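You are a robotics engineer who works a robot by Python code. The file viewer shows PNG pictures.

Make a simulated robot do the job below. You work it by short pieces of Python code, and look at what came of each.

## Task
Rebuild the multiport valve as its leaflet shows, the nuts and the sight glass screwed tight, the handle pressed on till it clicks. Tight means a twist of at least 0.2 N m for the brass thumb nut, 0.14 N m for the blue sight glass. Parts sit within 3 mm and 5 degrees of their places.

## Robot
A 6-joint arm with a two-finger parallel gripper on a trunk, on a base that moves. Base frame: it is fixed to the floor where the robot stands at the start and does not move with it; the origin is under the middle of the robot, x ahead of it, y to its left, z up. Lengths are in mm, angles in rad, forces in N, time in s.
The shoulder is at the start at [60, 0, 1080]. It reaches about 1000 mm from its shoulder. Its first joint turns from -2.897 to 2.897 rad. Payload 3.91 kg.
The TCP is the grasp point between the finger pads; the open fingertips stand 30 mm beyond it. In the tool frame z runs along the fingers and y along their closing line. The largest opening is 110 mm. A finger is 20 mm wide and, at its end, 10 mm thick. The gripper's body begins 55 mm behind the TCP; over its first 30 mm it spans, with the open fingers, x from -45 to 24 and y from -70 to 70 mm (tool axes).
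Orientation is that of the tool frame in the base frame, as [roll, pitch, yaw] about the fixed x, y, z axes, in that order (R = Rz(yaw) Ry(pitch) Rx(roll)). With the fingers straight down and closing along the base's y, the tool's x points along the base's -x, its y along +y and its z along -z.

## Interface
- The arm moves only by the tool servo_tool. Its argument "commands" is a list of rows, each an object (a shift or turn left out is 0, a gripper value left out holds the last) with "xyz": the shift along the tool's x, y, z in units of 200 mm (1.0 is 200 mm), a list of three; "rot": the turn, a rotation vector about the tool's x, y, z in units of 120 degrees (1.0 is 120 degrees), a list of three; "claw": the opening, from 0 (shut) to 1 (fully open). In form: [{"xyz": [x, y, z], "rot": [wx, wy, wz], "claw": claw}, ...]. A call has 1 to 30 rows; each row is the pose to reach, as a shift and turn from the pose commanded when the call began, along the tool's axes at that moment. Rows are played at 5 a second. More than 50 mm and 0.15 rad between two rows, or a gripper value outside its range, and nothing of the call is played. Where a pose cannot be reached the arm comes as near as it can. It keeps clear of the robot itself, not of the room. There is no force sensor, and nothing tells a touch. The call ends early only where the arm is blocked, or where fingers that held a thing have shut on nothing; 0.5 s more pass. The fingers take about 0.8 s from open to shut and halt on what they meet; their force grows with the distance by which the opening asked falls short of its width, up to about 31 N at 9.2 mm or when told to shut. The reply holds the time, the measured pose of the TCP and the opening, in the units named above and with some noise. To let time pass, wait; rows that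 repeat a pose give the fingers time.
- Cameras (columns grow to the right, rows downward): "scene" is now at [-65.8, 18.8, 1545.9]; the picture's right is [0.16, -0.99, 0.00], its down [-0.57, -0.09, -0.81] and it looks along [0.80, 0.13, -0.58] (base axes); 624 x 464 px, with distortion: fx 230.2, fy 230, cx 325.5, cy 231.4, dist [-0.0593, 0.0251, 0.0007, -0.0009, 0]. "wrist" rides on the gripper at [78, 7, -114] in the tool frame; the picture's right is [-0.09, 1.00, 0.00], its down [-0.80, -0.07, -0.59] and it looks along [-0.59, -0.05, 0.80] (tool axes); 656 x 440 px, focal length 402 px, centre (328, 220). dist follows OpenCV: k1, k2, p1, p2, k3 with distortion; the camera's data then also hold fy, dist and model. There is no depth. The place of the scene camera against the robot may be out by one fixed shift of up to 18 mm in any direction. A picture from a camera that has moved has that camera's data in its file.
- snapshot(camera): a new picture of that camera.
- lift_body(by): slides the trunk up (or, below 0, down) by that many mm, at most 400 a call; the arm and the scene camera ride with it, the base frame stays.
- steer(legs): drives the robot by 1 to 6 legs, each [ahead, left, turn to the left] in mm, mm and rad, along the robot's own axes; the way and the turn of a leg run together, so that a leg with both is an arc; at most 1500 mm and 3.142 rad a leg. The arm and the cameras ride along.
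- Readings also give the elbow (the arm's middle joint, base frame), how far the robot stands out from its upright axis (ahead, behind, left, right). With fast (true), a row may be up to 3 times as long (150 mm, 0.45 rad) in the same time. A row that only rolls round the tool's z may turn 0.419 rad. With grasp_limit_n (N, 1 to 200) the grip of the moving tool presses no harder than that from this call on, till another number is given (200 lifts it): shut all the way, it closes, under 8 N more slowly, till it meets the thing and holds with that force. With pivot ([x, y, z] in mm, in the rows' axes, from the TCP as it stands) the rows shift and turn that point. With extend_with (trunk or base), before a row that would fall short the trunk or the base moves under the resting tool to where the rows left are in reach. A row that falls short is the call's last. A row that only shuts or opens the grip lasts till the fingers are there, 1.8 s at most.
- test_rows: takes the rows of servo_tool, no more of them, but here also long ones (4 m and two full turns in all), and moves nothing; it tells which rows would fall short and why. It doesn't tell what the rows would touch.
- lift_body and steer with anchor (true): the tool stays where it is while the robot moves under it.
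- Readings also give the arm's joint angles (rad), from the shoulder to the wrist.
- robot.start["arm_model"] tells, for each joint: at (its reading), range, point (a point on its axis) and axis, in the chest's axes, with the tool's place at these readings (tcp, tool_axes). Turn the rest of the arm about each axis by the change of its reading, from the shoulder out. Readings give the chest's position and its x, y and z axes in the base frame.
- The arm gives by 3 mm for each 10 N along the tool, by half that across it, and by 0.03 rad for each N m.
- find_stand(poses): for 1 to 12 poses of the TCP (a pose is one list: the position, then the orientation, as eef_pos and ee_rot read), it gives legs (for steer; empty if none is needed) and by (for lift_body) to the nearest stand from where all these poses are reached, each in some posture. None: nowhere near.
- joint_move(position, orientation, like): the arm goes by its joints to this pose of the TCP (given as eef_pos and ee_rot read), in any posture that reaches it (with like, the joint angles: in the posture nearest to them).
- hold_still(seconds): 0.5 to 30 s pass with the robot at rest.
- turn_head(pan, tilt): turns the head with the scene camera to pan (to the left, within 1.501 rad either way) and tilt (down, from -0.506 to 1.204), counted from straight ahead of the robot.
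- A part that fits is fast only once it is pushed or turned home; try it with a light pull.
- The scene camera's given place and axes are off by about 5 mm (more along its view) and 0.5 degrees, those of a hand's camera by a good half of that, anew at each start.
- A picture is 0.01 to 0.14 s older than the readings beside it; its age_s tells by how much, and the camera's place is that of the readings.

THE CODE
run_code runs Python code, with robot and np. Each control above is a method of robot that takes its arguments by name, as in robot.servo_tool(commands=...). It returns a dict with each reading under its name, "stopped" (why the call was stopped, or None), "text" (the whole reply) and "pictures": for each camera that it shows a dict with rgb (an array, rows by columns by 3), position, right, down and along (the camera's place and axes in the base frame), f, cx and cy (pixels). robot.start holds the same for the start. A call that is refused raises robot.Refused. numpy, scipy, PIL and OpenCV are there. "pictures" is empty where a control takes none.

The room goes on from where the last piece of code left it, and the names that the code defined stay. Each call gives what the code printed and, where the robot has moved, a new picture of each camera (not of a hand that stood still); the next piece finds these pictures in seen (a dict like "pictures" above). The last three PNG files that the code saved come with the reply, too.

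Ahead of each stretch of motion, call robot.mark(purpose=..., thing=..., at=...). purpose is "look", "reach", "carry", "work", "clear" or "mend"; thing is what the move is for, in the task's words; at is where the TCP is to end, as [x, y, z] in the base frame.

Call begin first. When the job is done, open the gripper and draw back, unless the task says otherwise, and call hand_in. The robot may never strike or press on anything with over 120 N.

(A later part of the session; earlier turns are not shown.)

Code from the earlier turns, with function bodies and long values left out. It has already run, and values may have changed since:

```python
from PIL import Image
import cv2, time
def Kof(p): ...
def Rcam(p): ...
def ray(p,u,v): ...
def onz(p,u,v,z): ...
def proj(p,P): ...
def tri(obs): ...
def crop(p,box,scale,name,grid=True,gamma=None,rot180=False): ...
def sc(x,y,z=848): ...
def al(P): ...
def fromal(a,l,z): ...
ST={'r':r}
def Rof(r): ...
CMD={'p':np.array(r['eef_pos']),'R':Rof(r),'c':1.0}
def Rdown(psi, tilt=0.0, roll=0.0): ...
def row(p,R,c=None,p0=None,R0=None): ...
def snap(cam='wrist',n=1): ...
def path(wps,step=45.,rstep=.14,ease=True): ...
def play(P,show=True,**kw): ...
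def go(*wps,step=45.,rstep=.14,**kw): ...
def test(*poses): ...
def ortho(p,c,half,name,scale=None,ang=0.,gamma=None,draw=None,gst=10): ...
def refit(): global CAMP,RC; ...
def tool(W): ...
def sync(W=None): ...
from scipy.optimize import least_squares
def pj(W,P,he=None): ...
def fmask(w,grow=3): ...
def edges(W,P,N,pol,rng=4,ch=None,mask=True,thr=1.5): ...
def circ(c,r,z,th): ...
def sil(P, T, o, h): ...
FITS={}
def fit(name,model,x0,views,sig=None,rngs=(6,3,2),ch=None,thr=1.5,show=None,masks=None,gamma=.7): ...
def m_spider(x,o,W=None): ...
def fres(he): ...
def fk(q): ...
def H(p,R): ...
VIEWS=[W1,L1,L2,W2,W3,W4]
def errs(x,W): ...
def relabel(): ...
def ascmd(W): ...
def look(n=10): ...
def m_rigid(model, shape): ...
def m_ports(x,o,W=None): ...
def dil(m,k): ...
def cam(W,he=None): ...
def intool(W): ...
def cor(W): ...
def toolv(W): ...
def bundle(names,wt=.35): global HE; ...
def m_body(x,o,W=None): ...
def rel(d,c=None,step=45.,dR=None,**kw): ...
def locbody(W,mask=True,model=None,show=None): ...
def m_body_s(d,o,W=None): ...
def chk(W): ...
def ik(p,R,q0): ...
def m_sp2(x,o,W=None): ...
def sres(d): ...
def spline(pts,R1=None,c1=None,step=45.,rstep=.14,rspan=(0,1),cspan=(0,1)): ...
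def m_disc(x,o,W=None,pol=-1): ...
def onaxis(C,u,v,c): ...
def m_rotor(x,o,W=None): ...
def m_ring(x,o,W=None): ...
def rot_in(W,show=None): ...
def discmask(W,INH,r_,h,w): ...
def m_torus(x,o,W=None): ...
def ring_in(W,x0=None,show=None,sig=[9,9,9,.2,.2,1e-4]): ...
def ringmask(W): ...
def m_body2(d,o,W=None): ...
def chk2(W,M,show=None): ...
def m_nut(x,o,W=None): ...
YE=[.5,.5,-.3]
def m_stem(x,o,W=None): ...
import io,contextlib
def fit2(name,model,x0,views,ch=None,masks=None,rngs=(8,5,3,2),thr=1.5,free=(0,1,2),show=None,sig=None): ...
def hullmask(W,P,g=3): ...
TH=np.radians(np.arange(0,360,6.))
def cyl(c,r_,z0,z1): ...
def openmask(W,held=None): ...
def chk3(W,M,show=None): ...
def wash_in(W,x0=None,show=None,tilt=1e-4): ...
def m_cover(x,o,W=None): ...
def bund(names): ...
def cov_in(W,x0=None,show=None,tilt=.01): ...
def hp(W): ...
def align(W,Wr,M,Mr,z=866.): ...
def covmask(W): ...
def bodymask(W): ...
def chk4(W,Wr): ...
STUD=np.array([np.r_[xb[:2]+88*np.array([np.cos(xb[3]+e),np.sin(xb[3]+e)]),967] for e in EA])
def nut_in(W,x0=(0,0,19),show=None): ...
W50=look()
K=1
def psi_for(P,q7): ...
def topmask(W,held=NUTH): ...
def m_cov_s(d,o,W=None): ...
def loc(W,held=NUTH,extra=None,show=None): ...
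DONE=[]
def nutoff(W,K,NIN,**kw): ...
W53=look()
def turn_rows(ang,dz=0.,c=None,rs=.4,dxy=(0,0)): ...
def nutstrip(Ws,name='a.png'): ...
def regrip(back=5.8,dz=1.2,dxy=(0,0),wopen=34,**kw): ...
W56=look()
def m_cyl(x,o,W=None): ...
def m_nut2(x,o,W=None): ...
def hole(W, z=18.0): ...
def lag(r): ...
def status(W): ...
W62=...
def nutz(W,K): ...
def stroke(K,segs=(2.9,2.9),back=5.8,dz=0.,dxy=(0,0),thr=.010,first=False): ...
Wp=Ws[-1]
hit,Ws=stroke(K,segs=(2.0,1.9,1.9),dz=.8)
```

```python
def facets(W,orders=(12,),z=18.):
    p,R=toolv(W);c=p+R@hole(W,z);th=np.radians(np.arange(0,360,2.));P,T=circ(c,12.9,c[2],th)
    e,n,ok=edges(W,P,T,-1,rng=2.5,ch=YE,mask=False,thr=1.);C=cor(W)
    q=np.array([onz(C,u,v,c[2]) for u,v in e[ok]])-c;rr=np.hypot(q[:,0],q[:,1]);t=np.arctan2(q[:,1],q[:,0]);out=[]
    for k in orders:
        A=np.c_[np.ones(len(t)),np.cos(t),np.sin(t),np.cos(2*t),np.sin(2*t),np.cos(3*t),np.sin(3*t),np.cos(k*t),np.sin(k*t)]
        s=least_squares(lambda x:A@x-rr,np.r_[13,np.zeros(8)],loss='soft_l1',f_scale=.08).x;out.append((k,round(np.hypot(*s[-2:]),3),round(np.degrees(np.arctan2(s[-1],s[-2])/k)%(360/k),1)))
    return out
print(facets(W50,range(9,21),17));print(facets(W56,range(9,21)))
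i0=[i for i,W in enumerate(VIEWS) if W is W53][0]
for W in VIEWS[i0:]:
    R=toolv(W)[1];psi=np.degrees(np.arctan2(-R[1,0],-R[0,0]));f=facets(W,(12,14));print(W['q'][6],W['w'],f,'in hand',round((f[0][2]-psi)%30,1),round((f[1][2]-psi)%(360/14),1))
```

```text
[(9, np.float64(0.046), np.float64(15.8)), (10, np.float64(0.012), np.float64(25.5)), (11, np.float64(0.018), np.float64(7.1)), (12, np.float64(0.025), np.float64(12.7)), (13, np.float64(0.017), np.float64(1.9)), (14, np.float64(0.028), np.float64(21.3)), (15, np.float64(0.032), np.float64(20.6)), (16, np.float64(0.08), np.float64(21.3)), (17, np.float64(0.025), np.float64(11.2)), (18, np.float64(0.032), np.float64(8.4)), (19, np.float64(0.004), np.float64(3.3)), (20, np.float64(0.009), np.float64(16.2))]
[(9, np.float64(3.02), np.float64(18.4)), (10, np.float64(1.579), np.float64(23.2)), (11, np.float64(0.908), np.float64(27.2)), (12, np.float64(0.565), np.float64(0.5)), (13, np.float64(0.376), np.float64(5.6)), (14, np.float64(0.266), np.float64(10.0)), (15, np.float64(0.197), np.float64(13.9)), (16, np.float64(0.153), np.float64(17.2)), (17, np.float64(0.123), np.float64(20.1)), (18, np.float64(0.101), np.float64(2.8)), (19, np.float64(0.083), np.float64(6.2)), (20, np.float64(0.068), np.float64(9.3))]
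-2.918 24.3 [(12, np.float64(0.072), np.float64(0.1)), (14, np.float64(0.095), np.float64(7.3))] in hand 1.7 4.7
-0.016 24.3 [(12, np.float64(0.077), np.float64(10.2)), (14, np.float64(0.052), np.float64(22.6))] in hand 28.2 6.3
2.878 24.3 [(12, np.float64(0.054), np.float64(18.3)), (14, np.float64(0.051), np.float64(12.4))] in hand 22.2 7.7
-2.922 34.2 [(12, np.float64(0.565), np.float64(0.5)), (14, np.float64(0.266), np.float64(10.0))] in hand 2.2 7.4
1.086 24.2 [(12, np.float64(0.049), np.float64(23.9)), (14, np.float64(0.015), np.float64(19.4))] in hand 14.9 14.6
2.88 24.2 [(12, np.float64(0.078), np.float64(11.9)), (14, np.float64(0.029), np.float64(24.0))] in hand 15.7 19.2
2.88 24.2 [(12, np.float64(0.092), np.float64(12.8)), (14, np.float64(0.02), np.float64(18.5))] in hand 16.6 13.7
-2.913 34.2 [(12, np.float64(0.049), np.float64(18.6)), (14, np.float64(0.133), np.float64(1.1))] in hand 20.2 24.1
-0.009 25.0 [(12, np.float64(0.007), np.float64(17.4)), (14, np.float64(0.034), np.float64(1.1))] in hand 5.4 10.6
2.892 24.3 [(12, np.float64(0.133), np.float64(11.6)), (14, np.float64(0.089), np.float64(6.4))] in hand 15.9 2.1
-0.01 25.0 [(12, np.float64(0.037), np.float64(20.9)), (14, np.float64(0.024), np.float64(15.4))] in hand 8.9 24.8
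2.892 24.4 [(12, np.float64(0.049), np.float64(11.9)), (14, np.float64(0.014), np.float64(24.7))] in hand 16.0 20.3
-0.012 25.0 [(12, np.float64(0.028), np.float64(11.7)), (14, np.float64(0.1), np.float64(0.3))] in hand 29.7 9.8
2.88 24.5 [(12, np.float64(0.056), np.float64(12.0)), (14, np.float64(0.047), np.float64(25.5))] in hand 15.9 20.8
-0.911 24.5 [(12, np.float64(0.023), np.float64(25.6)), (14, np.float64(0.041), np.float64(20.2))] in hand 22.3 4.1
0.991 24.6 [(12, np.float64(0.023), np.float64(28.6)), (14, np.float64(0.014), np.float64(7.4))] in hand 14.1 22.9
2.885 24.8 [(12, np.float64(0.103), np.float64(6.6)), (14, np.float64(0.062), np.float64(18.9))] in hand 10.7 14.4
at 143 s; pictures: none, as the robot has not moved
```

```python
def facets(W,k=16,z=18.):
    p,R=toolv(W);c=p+R@hole(W,z);th=np.radians(np.arange(0,360,2.));P,T=circ(c,13.,c[2],th)
    e,n,ok=edges(W,P,T,-1,rng=2.5,ch=[0,1,-.6],mask=False,thr=.8);C=cor(W)
    q=np.array([onz(C,u,v,c[2]) for u,v in e[ok]])-c;rr=np.hypot(q[:,0],q[:,1])-13;t=np.arctan2(q[:,1],q[:,0])
    A=np.column_stack([np.ones(len(t))]+[f(j*t) for j in(1,2,3,4,5,6,k) for f in(np.cos,np.sin)])
    s=least_squares(lambda x:np.r_[A@x-rr,x*.2],np.zeros(15),loss='soft_l1',f_scale=.08).x;return round(np.hypot(*s[-2:]),3),round(np.degrees(np.arctan2(s[-1],s[-2])/k)%(360/k),1),int(ok.sum())
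for W in VIEWS[i0:]:
    R=toolv(W)[1];psi=np.degrees(np.arctan2(-R[1,0],-R[0,0]));f=facets(W);print(W['q'][6],W['w'],'amp %.3f world %.1f n %d'%f,'in hand',round((f[1]-psi)%22.5,1))
```

```text
-2.918 24.3 amp 0.086 world 17.5 n 62 in hand 11.6
-0.016 24.3 amp 0.057 world 7.5 n 112 in hand 10.5
2.878 24.3 amp 0.081 world 21.2 n 129 in hand 10.1
-2.922 34.2 amp 0.075 world 0.0 n 40 in hand 16.7
1.086 24.2 amp 0.057 world 2.9 n 174 in hand 1.4
2.88 24.2 amp 0.029 world 14.0 n 131 in hand 2.8
2.88 24.2 amp 0.026 world 12.2 n 118 in hand 1.0
-2.913 34.2 amp 0.019 world 13.3 n 79 in hand 7.4
-0.009 25.0 amp 0.037 world 5.9 n 146 in hand 8.9
2.892 24.3 amp 0.074 world 4.7 n 140 in hand 16.5
-0.01 25.0 amp 0.083 world 17.8 n 138 in hand 20.8
2.892 24.4 amp 0.074 world 20.3 n 168 in hand 9.4
-0.012 25.0 amp 0.033 world 8.9 n 142 in hand 11.9
2.88 24.5 amp 0.066 world 12.7 n 165 in hand 1.6
-0.911 24.5 amp 0.078 world 7.3 n 171 in hand 4.0
0.991 24.6 amp 0.046 world 4.6 n 180 in hand 20.1
2.885 24.8 amp 0.075 world 6.5 n 155 in hand 18.1
at 143 s; pictures: none, as the robot has not moved
```

```python
Wref=Ws[0]
regrip(4.6,dz=.5,show=False);r=go((None,None,0.),grasp_limit_n=200)
def fstat(W,r):
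    R=toolv(W)[1];psi=np.degrees(np.arctan2(-R[1,0],-R[0,0]));f=facets(W);print('q7',W['q'][6],'w',W['w'],'lag %.4f'%lag(r),'amp %.3f world %.1f n %d'%f,'in hand',round((f[1]-psi)%22.5,1),end='');status(W)
Wa=look();fstat(Wa,r)
r=play(turn_rows(.4),show=False);Wb=look();fstat(Wb,r)
r=play(turn_rows(.4),show=False);Wc=look();fstat(Wc,r)
nutstrip([Wref,Wa,Wb,Wc])
```

```text
t 146.8 pos [632.5, 156.8, 987.2] cmd [633.201 155.861 986.147] drot [-0.001  0.002  0.002] w 25.1 q [-0.728, 0.641, 0.0, 1.599, 0.002, 0.906, -1.714]
tool [633.302 155.838 987.045] -cmd [ 0.101 -0.023  0.898] drot [-0.003  0.004  0.003]
q7 -1.714 w 25.1 lag 0.0017 amp 0.073 world 4.9 n 180 in hand 0.3   TCP z by picture 986.67 hole in tool [-1.207 -0.083 18.001] roll lag by picture 0.0027
tool [632.585 156.824 987.867] -cmd [-0.616  0.963  1.72 ] drot [0.002 0.    0.011]
q7 -1.321 w 24.0 lag 0.0087 amp 0.080 world 0.7 n 180 in hand 18.5   TCP z by picture 986.43 hole in tool [-0.776 -0.198 18.002] roll lag by picture 0.0099
tool [632.609 155.741 987.098] -cmd [-0.592 -0.12   0.951] drot [-0.    -0.001  0.001]
q7 -0.913 w 24.9 lag -0.0003 amp 0.091 world 15.7 n 177 in hand 12.0   TCP z by picture 986.33 hole in tool [-1.494 -0.182 18.   ] roll lag by picture 0.0019
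at 148 s; pictures: scene, wrist, a.png
```

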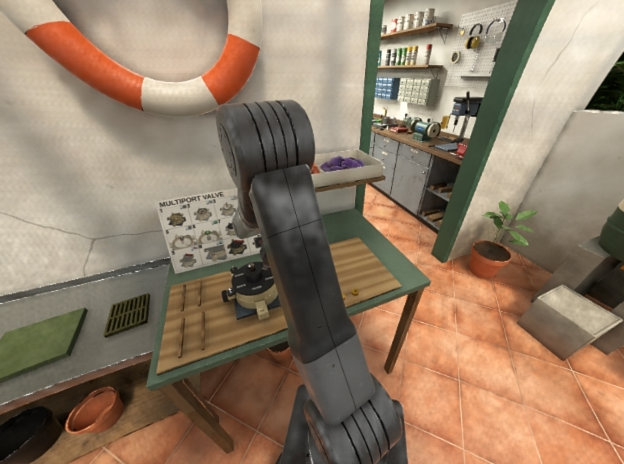

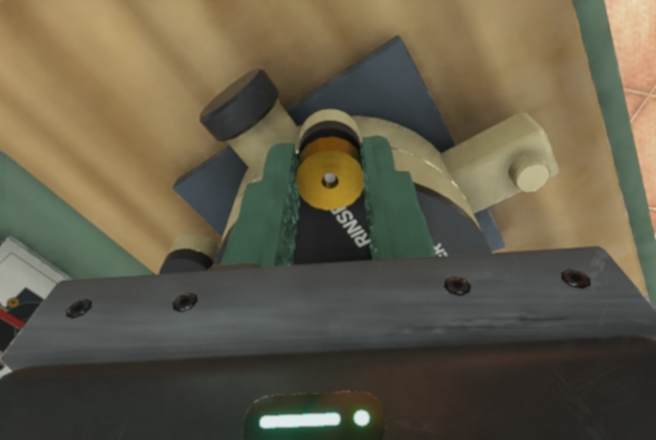

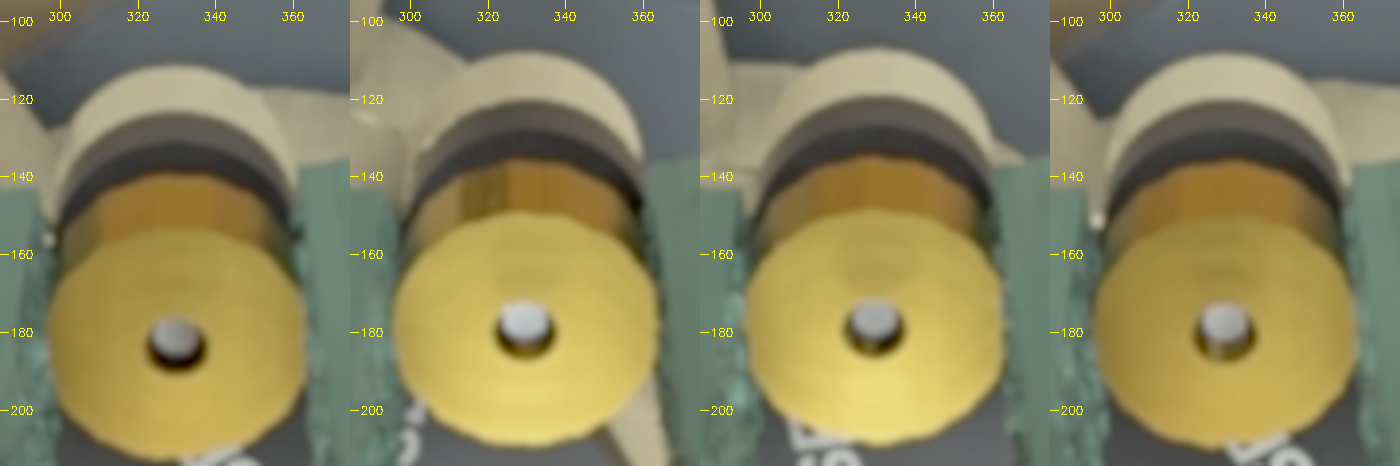

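```python
for a in (.3,.3,.3):
    r=play(turn_rows(a),show=False);Wc=look();fstat(Wc,r)
```

```text
tool [631.408 156.921 986.521] -cmd [-1.792  1.06   0.374] drot [-0.001 -0.001  0.002]
q7 -0.609 w 24.1 lag 0.0017 amp 0.118 world 17.3 n 139 in hand 8.3   TCP z by picture 985.73 hole in tool [-0.591 -0.166 18.   ] roll lag by picture 0.0030
tool [633.07  155.768 985.563] -cmd [-0.131 -0.093 -0.584] drot [-0.004 -0.001  0.009]
q7 -0.318 w 25.1 lag 0.0107 amp 0.105 world 13.2 n 135 in hand 21.0   TCP z by picture 985.77 hole in tool [-1.218 -0.118 17.996] roll lag by picture 0.0092
tool [632.778 154.805 985.382] -cmd [-0.422 -1.055 -0.766] drot [ 0.001  0.003 -0.001]
q7 -0.012 w 23.9 lag -0.0013 amp 0.085 world 13.1 n 127 in hand 16.1   TCP z by picture 985.50 hole in tool [-2.033 -0.199 17.997] roll lag by picture -0.0007
at 150 s; pictures: scene, wrist
```

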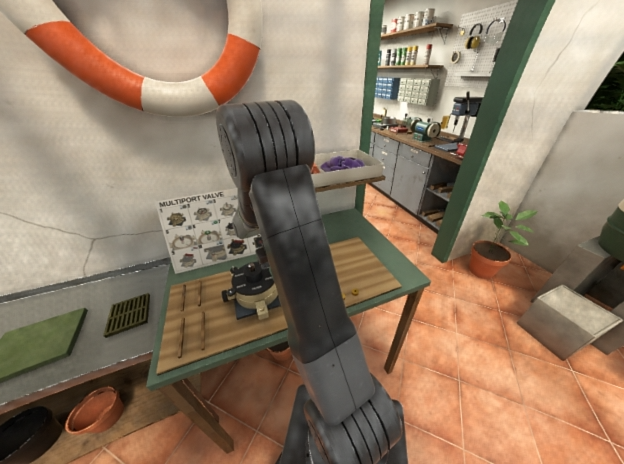

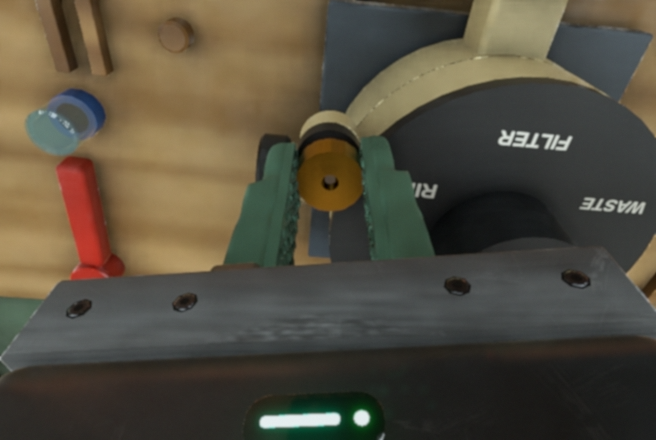

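```python
DONE.append(1)
def quiet(f,*a,**k):
    with contextlib.redirect_stdout(io.StringIO()): return f(*a,**k)
def q7now(): return ST['r']['joint angles'][6]
def psinow():
    # unwrapped heading of the hand
    a=np.arctan2(-CMD['R'][1,0],-CMD['R'][0,0]);b=psi_for(CMD['p'],q7now());return a+2*np.pi*round((b-a)/(2*np.pi))
def pick_nut(name,zclear=1030,q7=-1.6):
    n=FITS[name]['x'];p=CMD['p']
    robot.mark(purpose="clear",thing="brass thumb nut",at=[p[0],p[1],zclear])
    go((None,None,36/110),show=False)
    robot.mark(purpose="reach",thing="brass thumb nut",at=[n[0],n[1],896])
    t=np.r_[n[:2]-[.3,.6],0];d=t-p;d[2]=0;L=np.linalg.norm(d);d/=L
    dps=psi_for(t,q7)-psinow()
    play(spline([[p[0],p[1],zclear+4],t-d*min(95,L*.6)+[0,0,zclear-4],t+[0,0,935]],[0,0,-dps],rspan=(.08,1)))
    W=look();x=fit('tmp',m_nut,np.r_[n[:2],877.7,12.96,2.94],[W],sig=[9,9,.3,.01,.01],ch=YE,rngs=(9,5,3,2))
    dd=np.r_[x[:2],896.5]-toolv(W)[0];p=CMD['p'];assert np.hypot(*dd[:2])<5
    go((p+dd*[1,1,.6],None,None),(p+dd,None,None),show=False)
    W=look(6);h=hole(W,18.6);print('hole',h);assert np.hypot(*h[:2])<3.5
    p=CMD['p']+CMD['R']@np.array([h[0]*.8,h[1]*.6,0])
    r=go((p,None,30/110),(None,None,0.));assert 23<r['gripper_width']<26.5
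def carry_nut(K,zclear):
    S_=STUD[K];p=CMD['p'];robot.mark(purpose="carry",thing="brass thumb nut",at=[S_[0],S_[1],992])
    t=np.r_[S_[:2]-[.3,1],0];d=t-p;d[2]=0;L=np.linalg.norm(d);d/=L
    dps=psi_for(t,-2.92)-psinow()
    play(spline([p+[0,0,70],np.r_[(p+d*min(95,L*.5))[:2],zclear-3],t+[0,0,zclear+3],t+[0,0,1008]],[0,0,-dps],rspan=(.08,.92)))
    W=look();h=hole(W,18.6);print('hole',h);return W,h,nutoff(W,K,h+[0,0,.9])
pick_nut('n2');K=2
W,NIN,o=carry_nut(K,1066)
```

```text
t 153.8 pos [620.2, -9.6, 935.7] cmd [619.921  -9.887 935.   ] drot [ 0.005  0.003 -0.007] w 36.0 q [-0.414, 0.625, 0.0, 1.869, 0.009, 0.649, -1.607]
tool [619.554 -10.673 936.276] -cmd [-0.367 -0.786  1.276] drot [ 0.005  0.003 -0.006]
tmp [619.169 -10.275 877.828  12.963   2.931] n [54] med 0.16 rms 0.17
tool [620.822  -9.804 894.376] -cmd [ 1.286 -0.315 -0.848] drot [0.002 0.006 0.002]
hole [-1.172  0.677 18.609]
t 155.6 pos [620.4, -9.2, 895.5] cmd [618.766  -8.817 895.224] drot [ 0.003 -0.001  0.001] w 24.4 q [-0.419, 0.721, 0.0, 1.887, 0.003, 0.529, -1.607]
t 159.3 pos [644.4, 328.7, 1005.9] cmd [ 642.842  328.809 1008.   ] drot [ 0.001  0.003 -0.003] w 24.4 q [-0.932, 0.829, 0.0, 1.171, 0.003, 1.141, -2.923]
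tool [ 644.254  328.833 1006.163] -cmd [ 1.412  0.023 -1.837] drot [ 0.001  0.003 -0.005]
hole [ 0.398 -0.17  18.6  ]
loc [-1.675 -0.298  0.713 -0.001] n [62] med 0.23 rms 0.37
nut bottom - stud top [ 2.83  -0.259  2.85 ] tilt [-0.003  0.001]
at 159 s; pictures: scene, wrist
```

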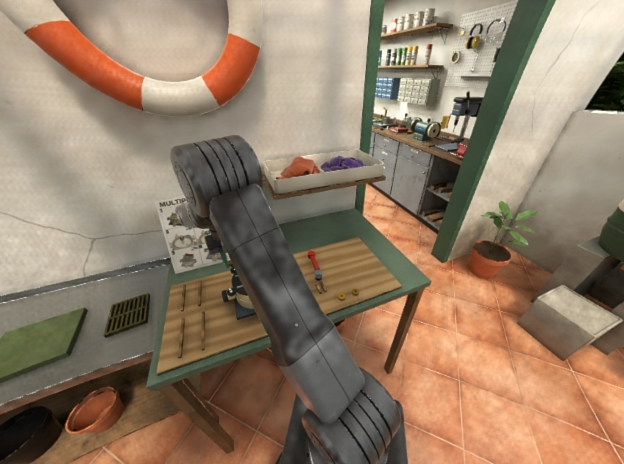

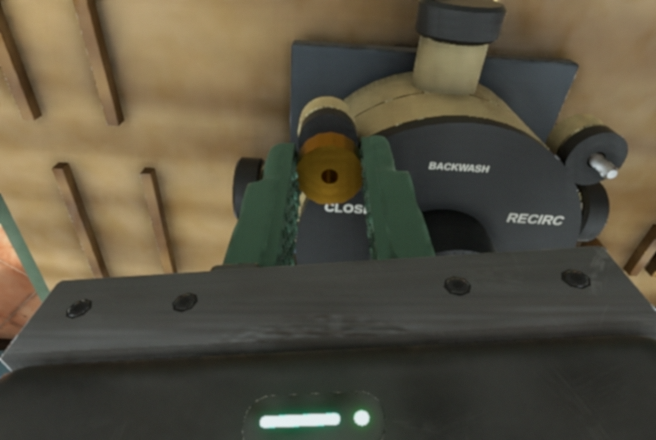

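```python
d=loc(W,show='a.png')
a=crop(W,(550,110,640,200),9,'b.png',gamma=.7)
for q in pj(W,np.vstack([circ(STUD[3]+d[:3],2.5,967+d[2],TH[::4])[0],circ(STUD[3]+d[:3]+[.5,-.7,0],13.2,952.6+d[2],TH)[0]])): cv2.circle(a,(int((q[0]-550+.5)*9),int((q[1]-110+.5)*9)),1,(255,0,255),-1)
b=crop(W,(285,85,375,175),9,'b.png',gamma=.7)
for q in pj(W,circ(STUD[2]+d[:3]+[.5,-.7,0],13.2,952.6+d[2],TH)[0]): cv2.circle(b,(int((q[0]-285+.5)*9),int((q[1]-85+.5)*9)),1,(255,0,255),-1)
Image.fromarray(np.hstack([b,a])).save('b.png')
```

```text
loc [-1.675 -0.298  0.713 -0.001] n [62] med 0.23 rms 0.37
at 159 s; pictures: a.png, b.png
```

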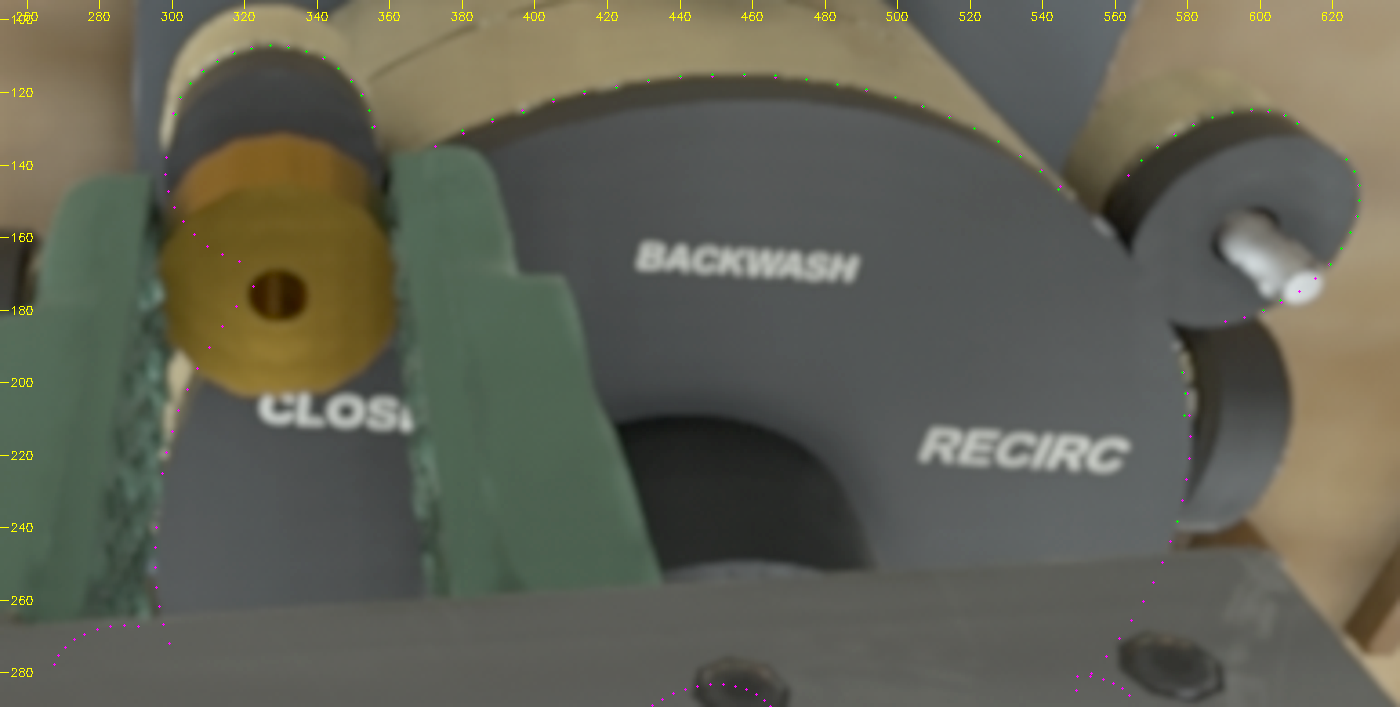

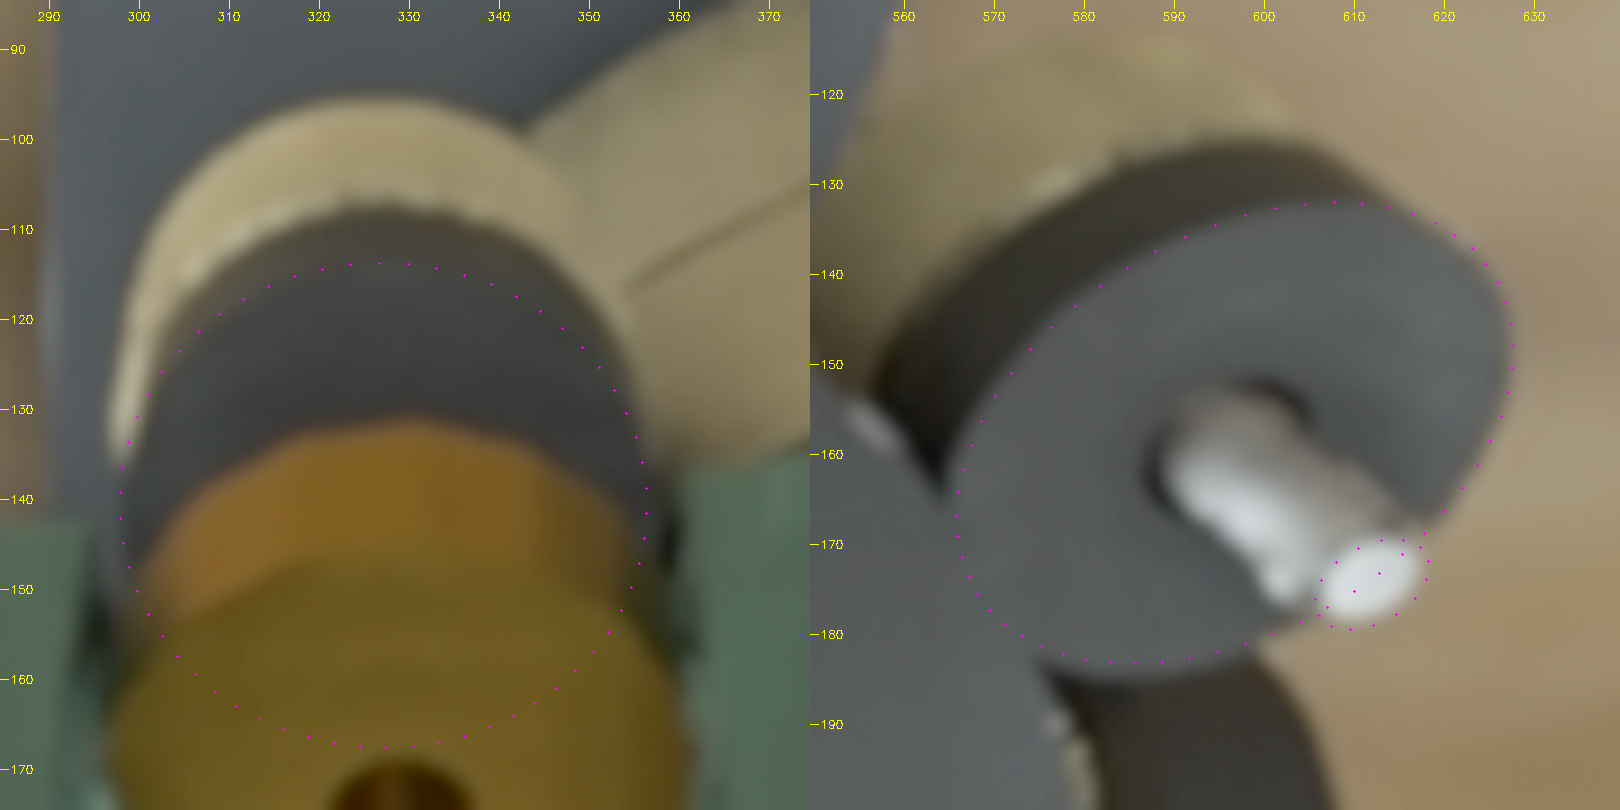

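```python
def seat_nut(K,NIN,o):
    p=CMD['p']+[-o[0]*.85,-o[1]*.85,0]
    go((p+[0,0,-max(0,o[2]-2)],None,None),(p+[0,0,-o[2]-4.5],None,None,3))
    W=look(6);o=nutoff(W,K,NIN+[0,0,.9])
    if o[2]>-2.8: print('NOT ENTERED');return W,o,False
    rel([-o[0]*.5,-o[1]*.5,-12-o[2]],step=4)
    W=look(6);o=nutoff(W,K,NIN+[0,0,.9]);print('nut z',nutz(W,K),'hole',hole(W,18.6));return W,o,True
W,o,ok=seat_nut(K,NIN,o)
```

```text
t 160.5 pos [640.9, 330.2, 1001.8] cmd [ 640.437  329.03  1000.65 ] drot [ 0.001  0.003 -0.005] w 24.4 q [-0.939, 0.831, 0.0, 1.183, 0.002, 1.127, -2.915]
tool [ 641.206  330.503 1001.052] -cmd [0.769 1.473 0.402] drot [ 0.     0.002 -0.005]
loc [-0.821  0.703  0.462 -0.002] n [60] med 0.24 rms 0.44
nut bottom - stud top [-1.143  0.418 -2.01 ] tilt [-0.002  0.   ]
NOT ENTERED
at 161 s; pictures: scene, wrist
```

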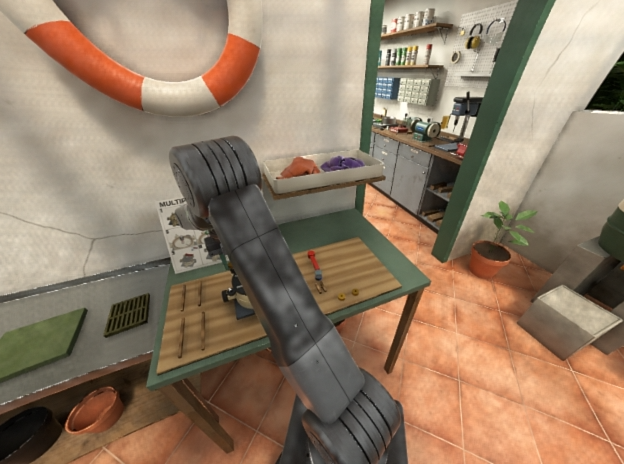

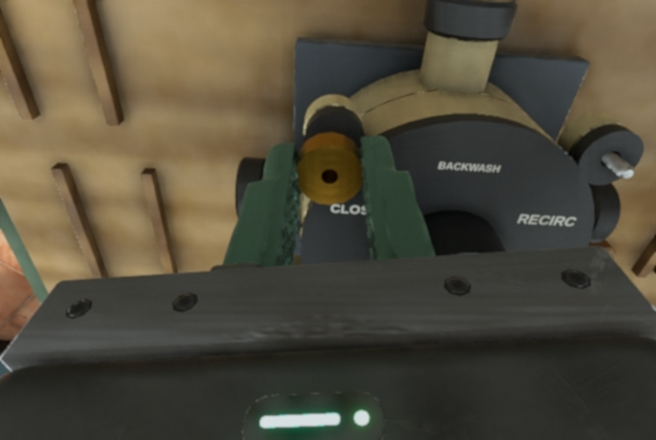

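```python
p=CMD['p']+[.8,-.3,0];go((p+[0,0,-.5],None,None),(p+[0,0,-4],None,None))
W=look(6);o=nutoff(W,K,NIN+[0,0,.9])
if o[2]<-4:
    rel([-o[0]*.5,-o[1]*.5,-12-o[2]],step=4)
    W=look(6);o=nutoff(W,K,NIN+[0,0,.9]);print('nut z',nutz(W,K),'hole',hole(W,18.6))
```

```text
t 162.0 pos [641.5, 329.9, 998.4] cmd [641.237 328.73  996.65 ] drot [ 0.001  0.003 -0.005] w 24.4 q [-0.937, 0.836, 0.0, 1.185, 0.003, 1.121, -2.918]
tool [642.32  328.476 997.187] -cmd [ 1.083 -0.254  0.537] drot [ 0.001  0.003 -0.005]
loc [-0.597 -0.792 -0.122 -0.   ] n [58] med 0.2 rms 0.39
nut bottom - stud top [-0.137 -0.127 -5.291] tilt [-0.003  0.001]
t 162.6 pos [643.0, 329.6, 993.3] cmd [641.305 328.793 989.941] drot [ 0.     0.004 -0.005] w 24.4 q [-0.937, 0.843, 0.0, 1.189, 0.003, 1.11, -2.918]
tool [642.824 328.561 991.756] -cmd [ 1.519 -0.232  1.815] drot [-0.001  0.003 -0.005]
loc [-0.158 -0.428 -0.172 -0.   ] n [55] med 0.23 rms 0.38
nut bottom - stud top [ -0.081  -0.452 -10.672] tilt [-0.003 -0.001]
nut z 21.07925506634581 hole [ 0.469 -0.094 18.599]
at 163 s; pictures: scene, wrist
```

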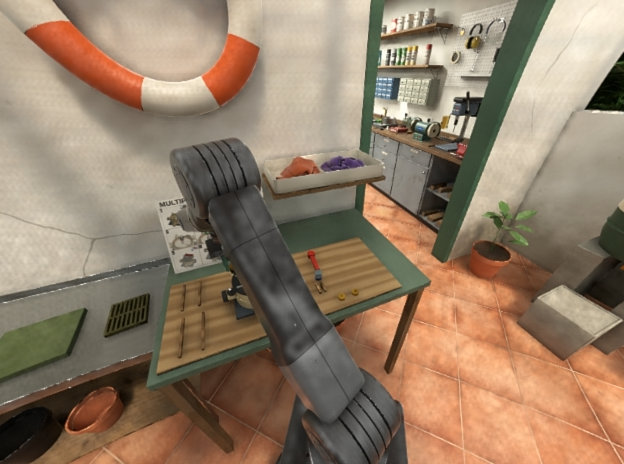

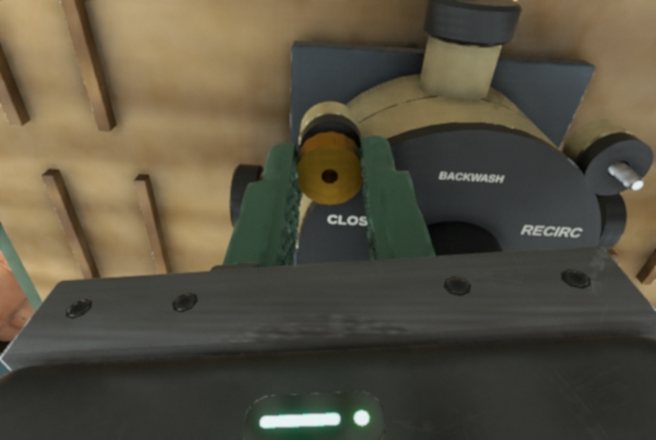

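```python
def report(K,r,n=6):
    W=quiet(look,n);R=toolv(W)[1];psi=np.degrees(np.arctan2(-R[1,0],-R[0,0]));f=facets(W);h=hole(W)
    print('t',r['t'],'q7',r['joint angles'][6],'w',r['gripper_width'],'dpos',(tool(W)[0]-CMD['p']).round(1),'lag %.4f'%lag(r),'nut z %.2f'%nutz(W,K),'hole',h[:2].round(1),'amp %.3f world %.1f n %d'%f,'in hand',round((f[1]-psi)%22.5,1));return W
def turn(K,a,feed=1.0): return report(K,play(turn_rows(a,-a/(2*np.pi)*feed),show=False))
def rewind(K,back=5.85,dz=0.):
    regrip(back,dz=dz,show=False);W=quiet(look,4);h=hole(W);assert np.hypot(*h[:2])<4,h
    go((CMD['p']+CMD['R']@np.array([h[0]*.4,h[1]*.5,0]),None,None),(None,None,0.),show=False) if np.hypot(*h[:2])>1.6 else go((None,None,0.),show=False)
    print('   regrip, hole',h[:2].round(1))
robot.mark(purpose="work",thing="brass thumb nut",at=[STUD[K][0],STUD[K][1],988])
Ws=[turn(K,5.85,1.2)]
for i in range(3):
    rewind(K,dz=1.5 if i==0 else 0.);Ws.append(turn(K,5.85))
nutstrip(Ws)
```

```text
t 166.2 q7 2.932 w 24.2 dpos [ 1.7 -1.3  2.9] lag -0.0024 nut z 20.24 hole [0.6 0.1] amp 0.073 world 14.5 n 154 in hand 16.4
   regrip, hole [-1.1  0.8]
t 174.7 q7 2.934 w 24.5 dpos [1.9 1.5 1.5] lag -0.0034 nut z 19.53 hole [-0.8 -0. ] amp 0.055 world 16.8 n 177 in hand 18.9
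   regrip, hole [0.6 0.6]
t 183.0 q7 2.93 w 24.7 dpos [ 1.2  0.1 -0. ] lag -0.0014 nut z 18.48 hole [ 0.7 -0. ] amp 0.084 world 19.8 n 170 in hand 21.7
   regrip, hole [0.3 0.3]
t 191.4 q7 2.929 w 24.3 dpos [ 1.4 -0.2  1.4] lag 0.0016 nut z 17.56 hole [0.5 0.1] amp 0.078 world 19.6 n 161 in hand 21.3
at 191 s; pictures: scene, wrist, a.png
```

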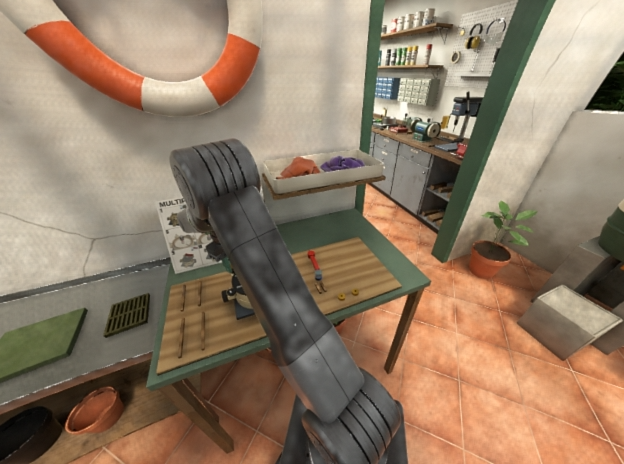

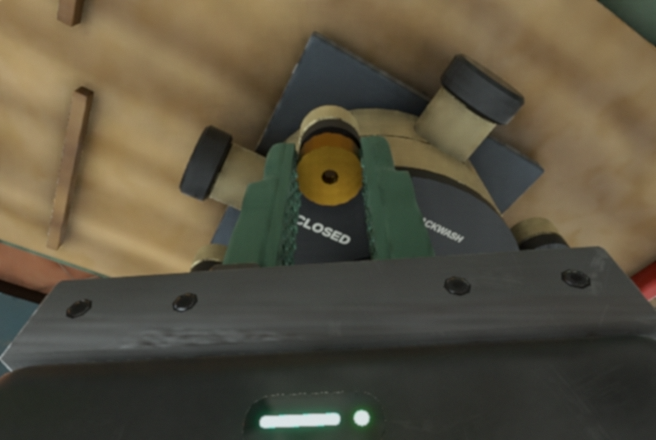

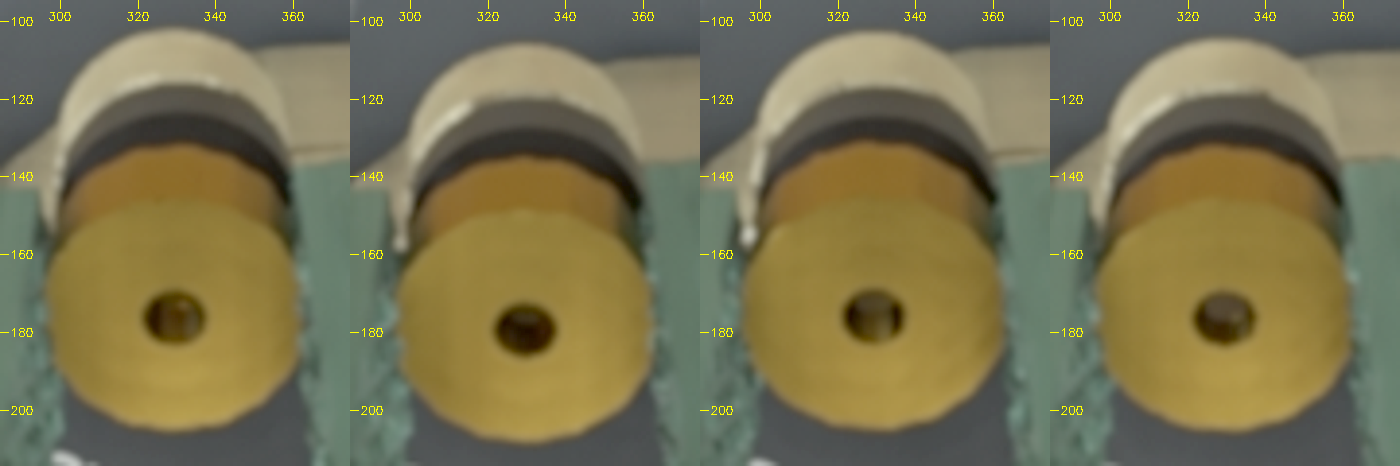

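```python
def dph(a,b): return (a-b+11.25)%22.5-11.25
def finish(K,segs):
    prev=None;Ws=[]
    for a in segs:
        W=turn(K,a,.7);Ws.append(W);f=facets(W)[1]
        if prev is not None and abs(dph(f,prev))<4.5: return True,Ws
        prev=f
    return False,Ws
rewind(K)
ok,Ws=finish(K,(1.93,.98,.98,.98,.98));print(ok);nutstrip(Ws)
```

```text
regrip, hole [0.3 0.6]
t 197.6 q7 -0.997 w 24.0 dpos [1.5 0.4 0.9] lag 0.0088 nut z 15.89 hole [ 0.7 -0. ] amp 0.070 world 3.7 n 175 in hand 5.5
t 198.6 q7 -0.014 w 24.1 dpos [-0.4  1.   0.8] lag 0.0068 nut z 16.68 hole [-0.3  0.1] amp 0.016 world 14.2 n 77 in hand 4.7
t 199.6 q7 0.965 w 25.0 dpos [0.8 0.7 1.7] lag 0.0066 nut z 17.05 hole [-0.8 -0. ] amp 0.070 world 10.3 n 178 in hand 12.1
True
at 200 s; pictures: scene, wrist, a.png
```

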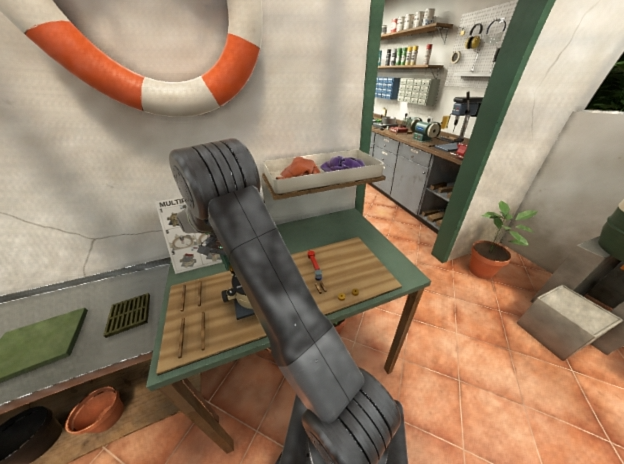

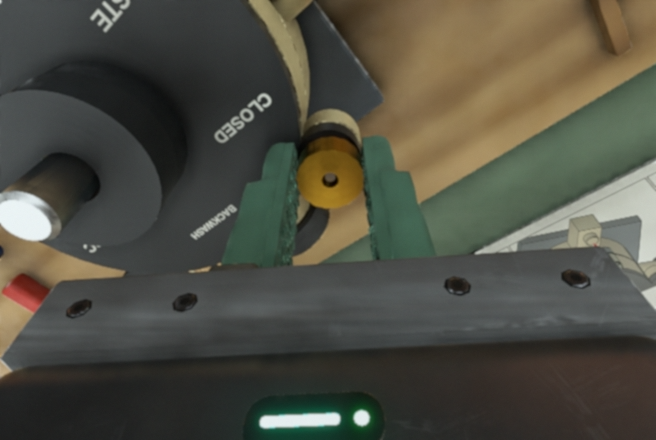

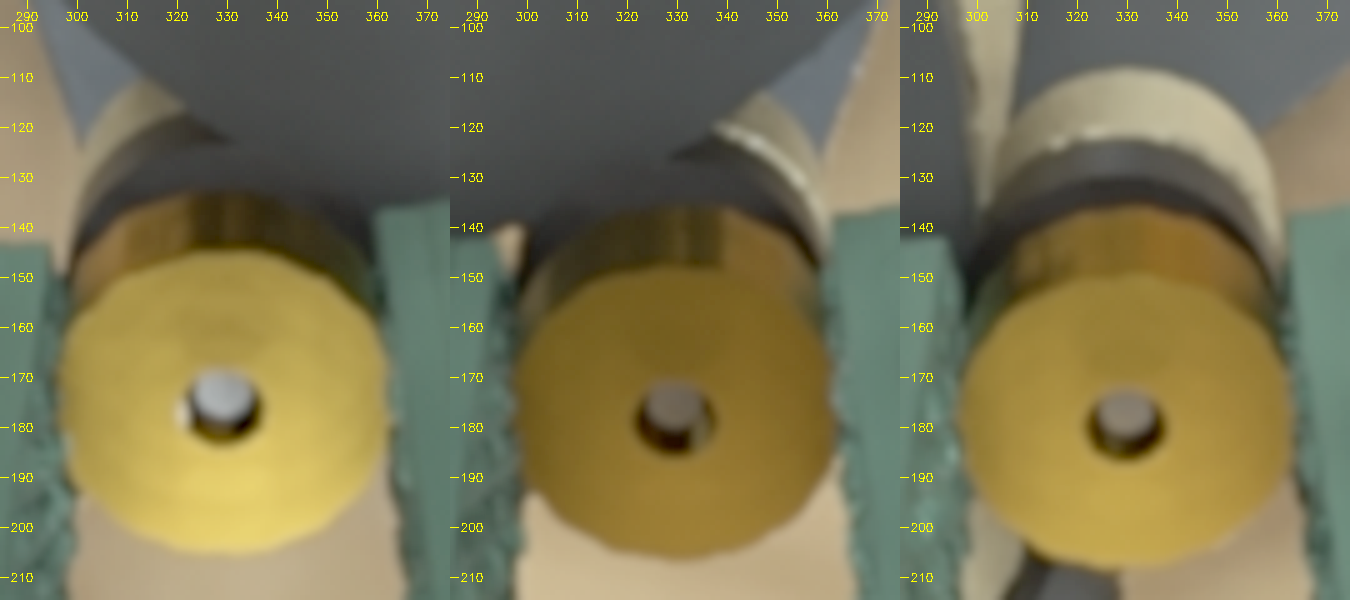

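```python
W=turn(K,.59,0)
```

```text
t 200.4 q7 1.555 w 25.0 dpos [1.1 0.6 1.2] lag 0.0046 nut z 17.46 hole [-0.6 -0. ] amp 0.073 world 8.4 n 180 in hand 21.5
at 200 s; pictures: scene, wrist
```

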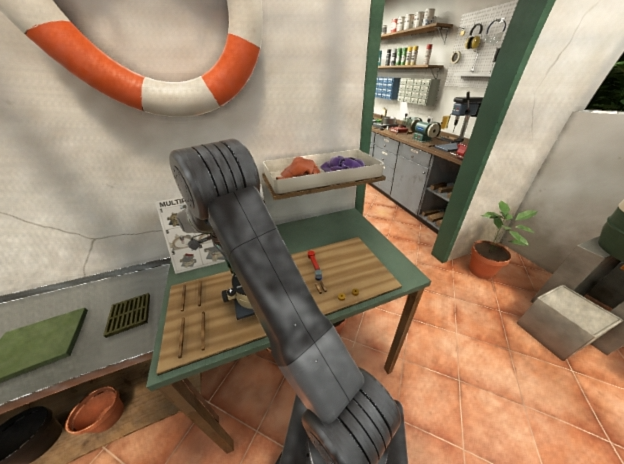

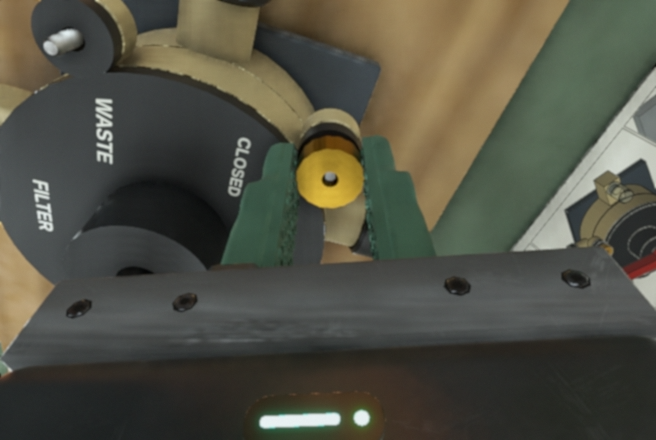

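```python
DONE.append(2)
pick_nut('n3',zclear=1060,q7=-.8);K=0
W,NIN,o=carry_nut(K,1062)
```

```text
t 205.1 pos [648.5, -53.4, 934.0] cmd [648.66  -56.941 935.   ] drot [ 0.007 -0.001  0.001] w 35.7 q [-0.29, 0.653, 0.0, 1.817, 0.007, 0.668, -0.803]
tool [647.846 -52.56  933.856] -cmd [-0.813  4.381 -1.144] drot [ 0.006 -0.002  0.001]
tmp [649.134 -55.607 876.785  12.956   2.937] n [54] med 0.15 rms 0.27
tool [648.32  -58.817 895.152] -cmd [-1.627  1.171 -2.492] drot [ 0.006 -0.002  0.001]
hole [-0.085  0.302 18.601]
t 207.1 pos [648.4, -56.8, 897.1] cmd [649.819 -59.843 897.644] drot [ 0.006 -0.    -0.002] w 24.7 q [-0.278, 0.738, 0.0, 1.824, 0.009, 0.576, -0.815]
t 212.7 pos [550.1, 293.2, 1009.1] cmd [ 548.946  291.739 1008.   ] drot [0.005 0.003 0.001] w 24.7 q [-1.042, 0.66, 0.0, 1.48, 0.005, 0.997, -2.927]
tool [ 550.191  294.542 1008.542] -cmd [1.245 2.803 0.542] drot [0.006 0.001 0.   ]
hole [-0.189  0.066 18.599]
loc [-0.493  0.356  0.029  0.001] n [44] med 0.16 rms 0.44
nut bottom - stud top [1.403 1.569 5.913] tilt [-0.001  0.006]
at 213 s; pictures: scene, wrist
```

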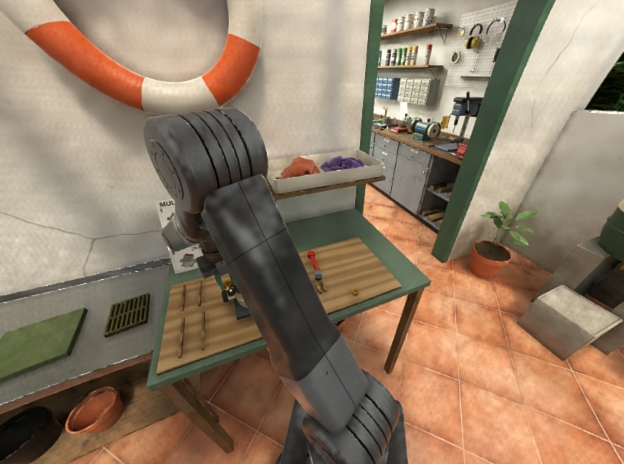

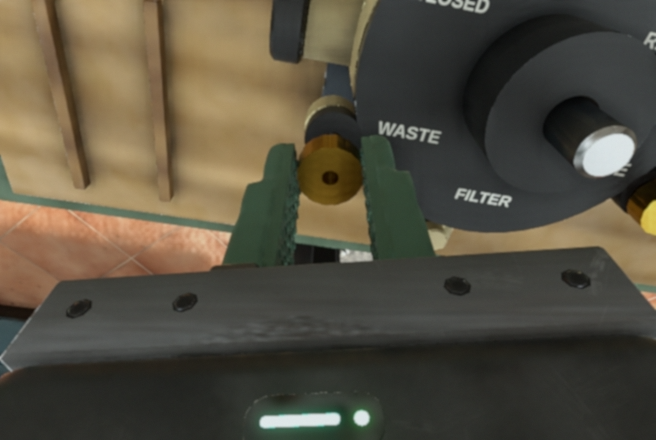

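```python
def seat_nut(K,NIN,o):
    p=CMD['p']+[-o[0]*.68,-o[1]*.68,0]
    go((p+[0,0,-max(0,o[2]-2)],None,None),(p+[0,0,-o[2]-5],None,None,3.5))
    W=look(6);o=nutoff(W,K,NIN+[0,0,.9])
    if o[2]>-2.8: print('NOT ENTERED');return W,o,False
    rel([-o[0]*.5,-o[1]*.5,-12-o[2]],step=4)
    W=look(6);o=nutoff(W,K,NIN+[0,0,.9]);print('nut z',nutz(W,K),'hole',hole(W,18.6));return W,o,True
W,o,ok=seat_nut(K,NIN,o)
```

```text
t 214.2 pos [548.1, 292.4, 998.8] cmd [547.991 290.672 997.087] drot [ 0.007  0.001 -0.002] w 24.7 q [-1.04, 0.67, 0.0, 1.499, 0.005, 0.965, -2.929]
tool [550.691 292.419 999.145] -cmd [2.699 1.747 2.058] drot [0.007 0.001 0.001]
loc [0.589 0.366 1.344 0.002] n [41] med 0.16 rms 0.47
nut bottom - stud top [ 0.824 -0.495 -4.799] tilt [-0.001  0.007]
t 214.9 pos [548.4, 291.3, 994.4] cmd [547.58  290.919 989.886] drot [ 0.006 -0.001 -0.002] w 24.9 q [-1.04, 0.679, 0.0, 1.499, 0.003, 0.956, -2.927]
tool [548.926 292.349 994.346] -cmd [1.346 1.43  4.46 ] drot [ 0.006 -0.001  0.   ]
loc [-1.515 -0.325  0.611  0.001] n [34] med 0.11 rms 0.33
nut bottom - stud top [ 1.208  0.057 -8.865] tilt [0.001 0.006]
nut z 20.5224437008128 hole [ 0.107  0.071 18.601]
at 215 s; pictures: scene, wrist
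```

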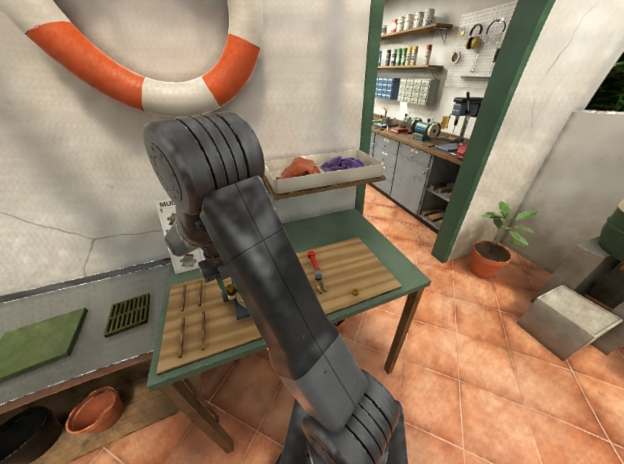

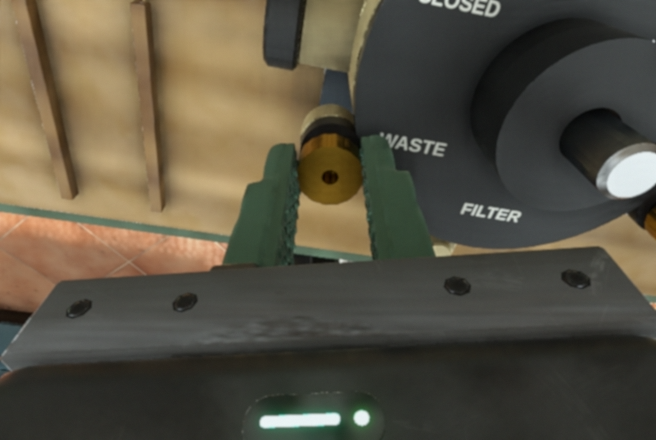

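```python
robot.mark(purpose="work",thing="brass thumb nut",at=[STUD[K][0],STUD[K][1],988])
Ws=[turn(K,5.85,0.)]
for i in range(3):
    rewind(K,dz=1.2 if i==0 else 0.);Ws.append(turn(K,5.85))
    if i==0 and nutz(Ws[0],K)-nutz(Ws[1],K)<.3: print('no descent');break
nutstrip(Ws)
```

```text
t 218.3 q7 2.922 w 24.9 dpos [0.3 2.8 3.7] lag 0.0061 nut z 20.56 hole [0.4 0.1] amp 0.090 world 11.3 n 153 in hand 6.7
   regrip, hole [1.8 0.8]
t 227.1 q7 2.929 w 24.9 dpos [-0.7 -0.6 -0.3] lag -0.0019 nut z 19.08 hole [0.9 0. ] amp 0.072 world 11.5 n 164 in hand 7.3
   regrip, hole [1.  0.2]
t 235.6 q7 2.934 w 23.9 dpos [ 0.  -0.1  1.2] lag -0.0079 nut z 18.44 hole [1.  0.1] amp 0.064 world 15.2 n 151 in hand 11.3
   regrip, hole [ 0.8 -0.1]
t 243.6 q7 2.925 w 24.2 dpos [ 1.1  0.2 -0.4] lag 0.0001 nut z 17.33 hole [0.1 0. ] amp 0.064 world 16.8 n 164 in hand 12.7
at 244 s; pictures: scene, wrist, a.png
```

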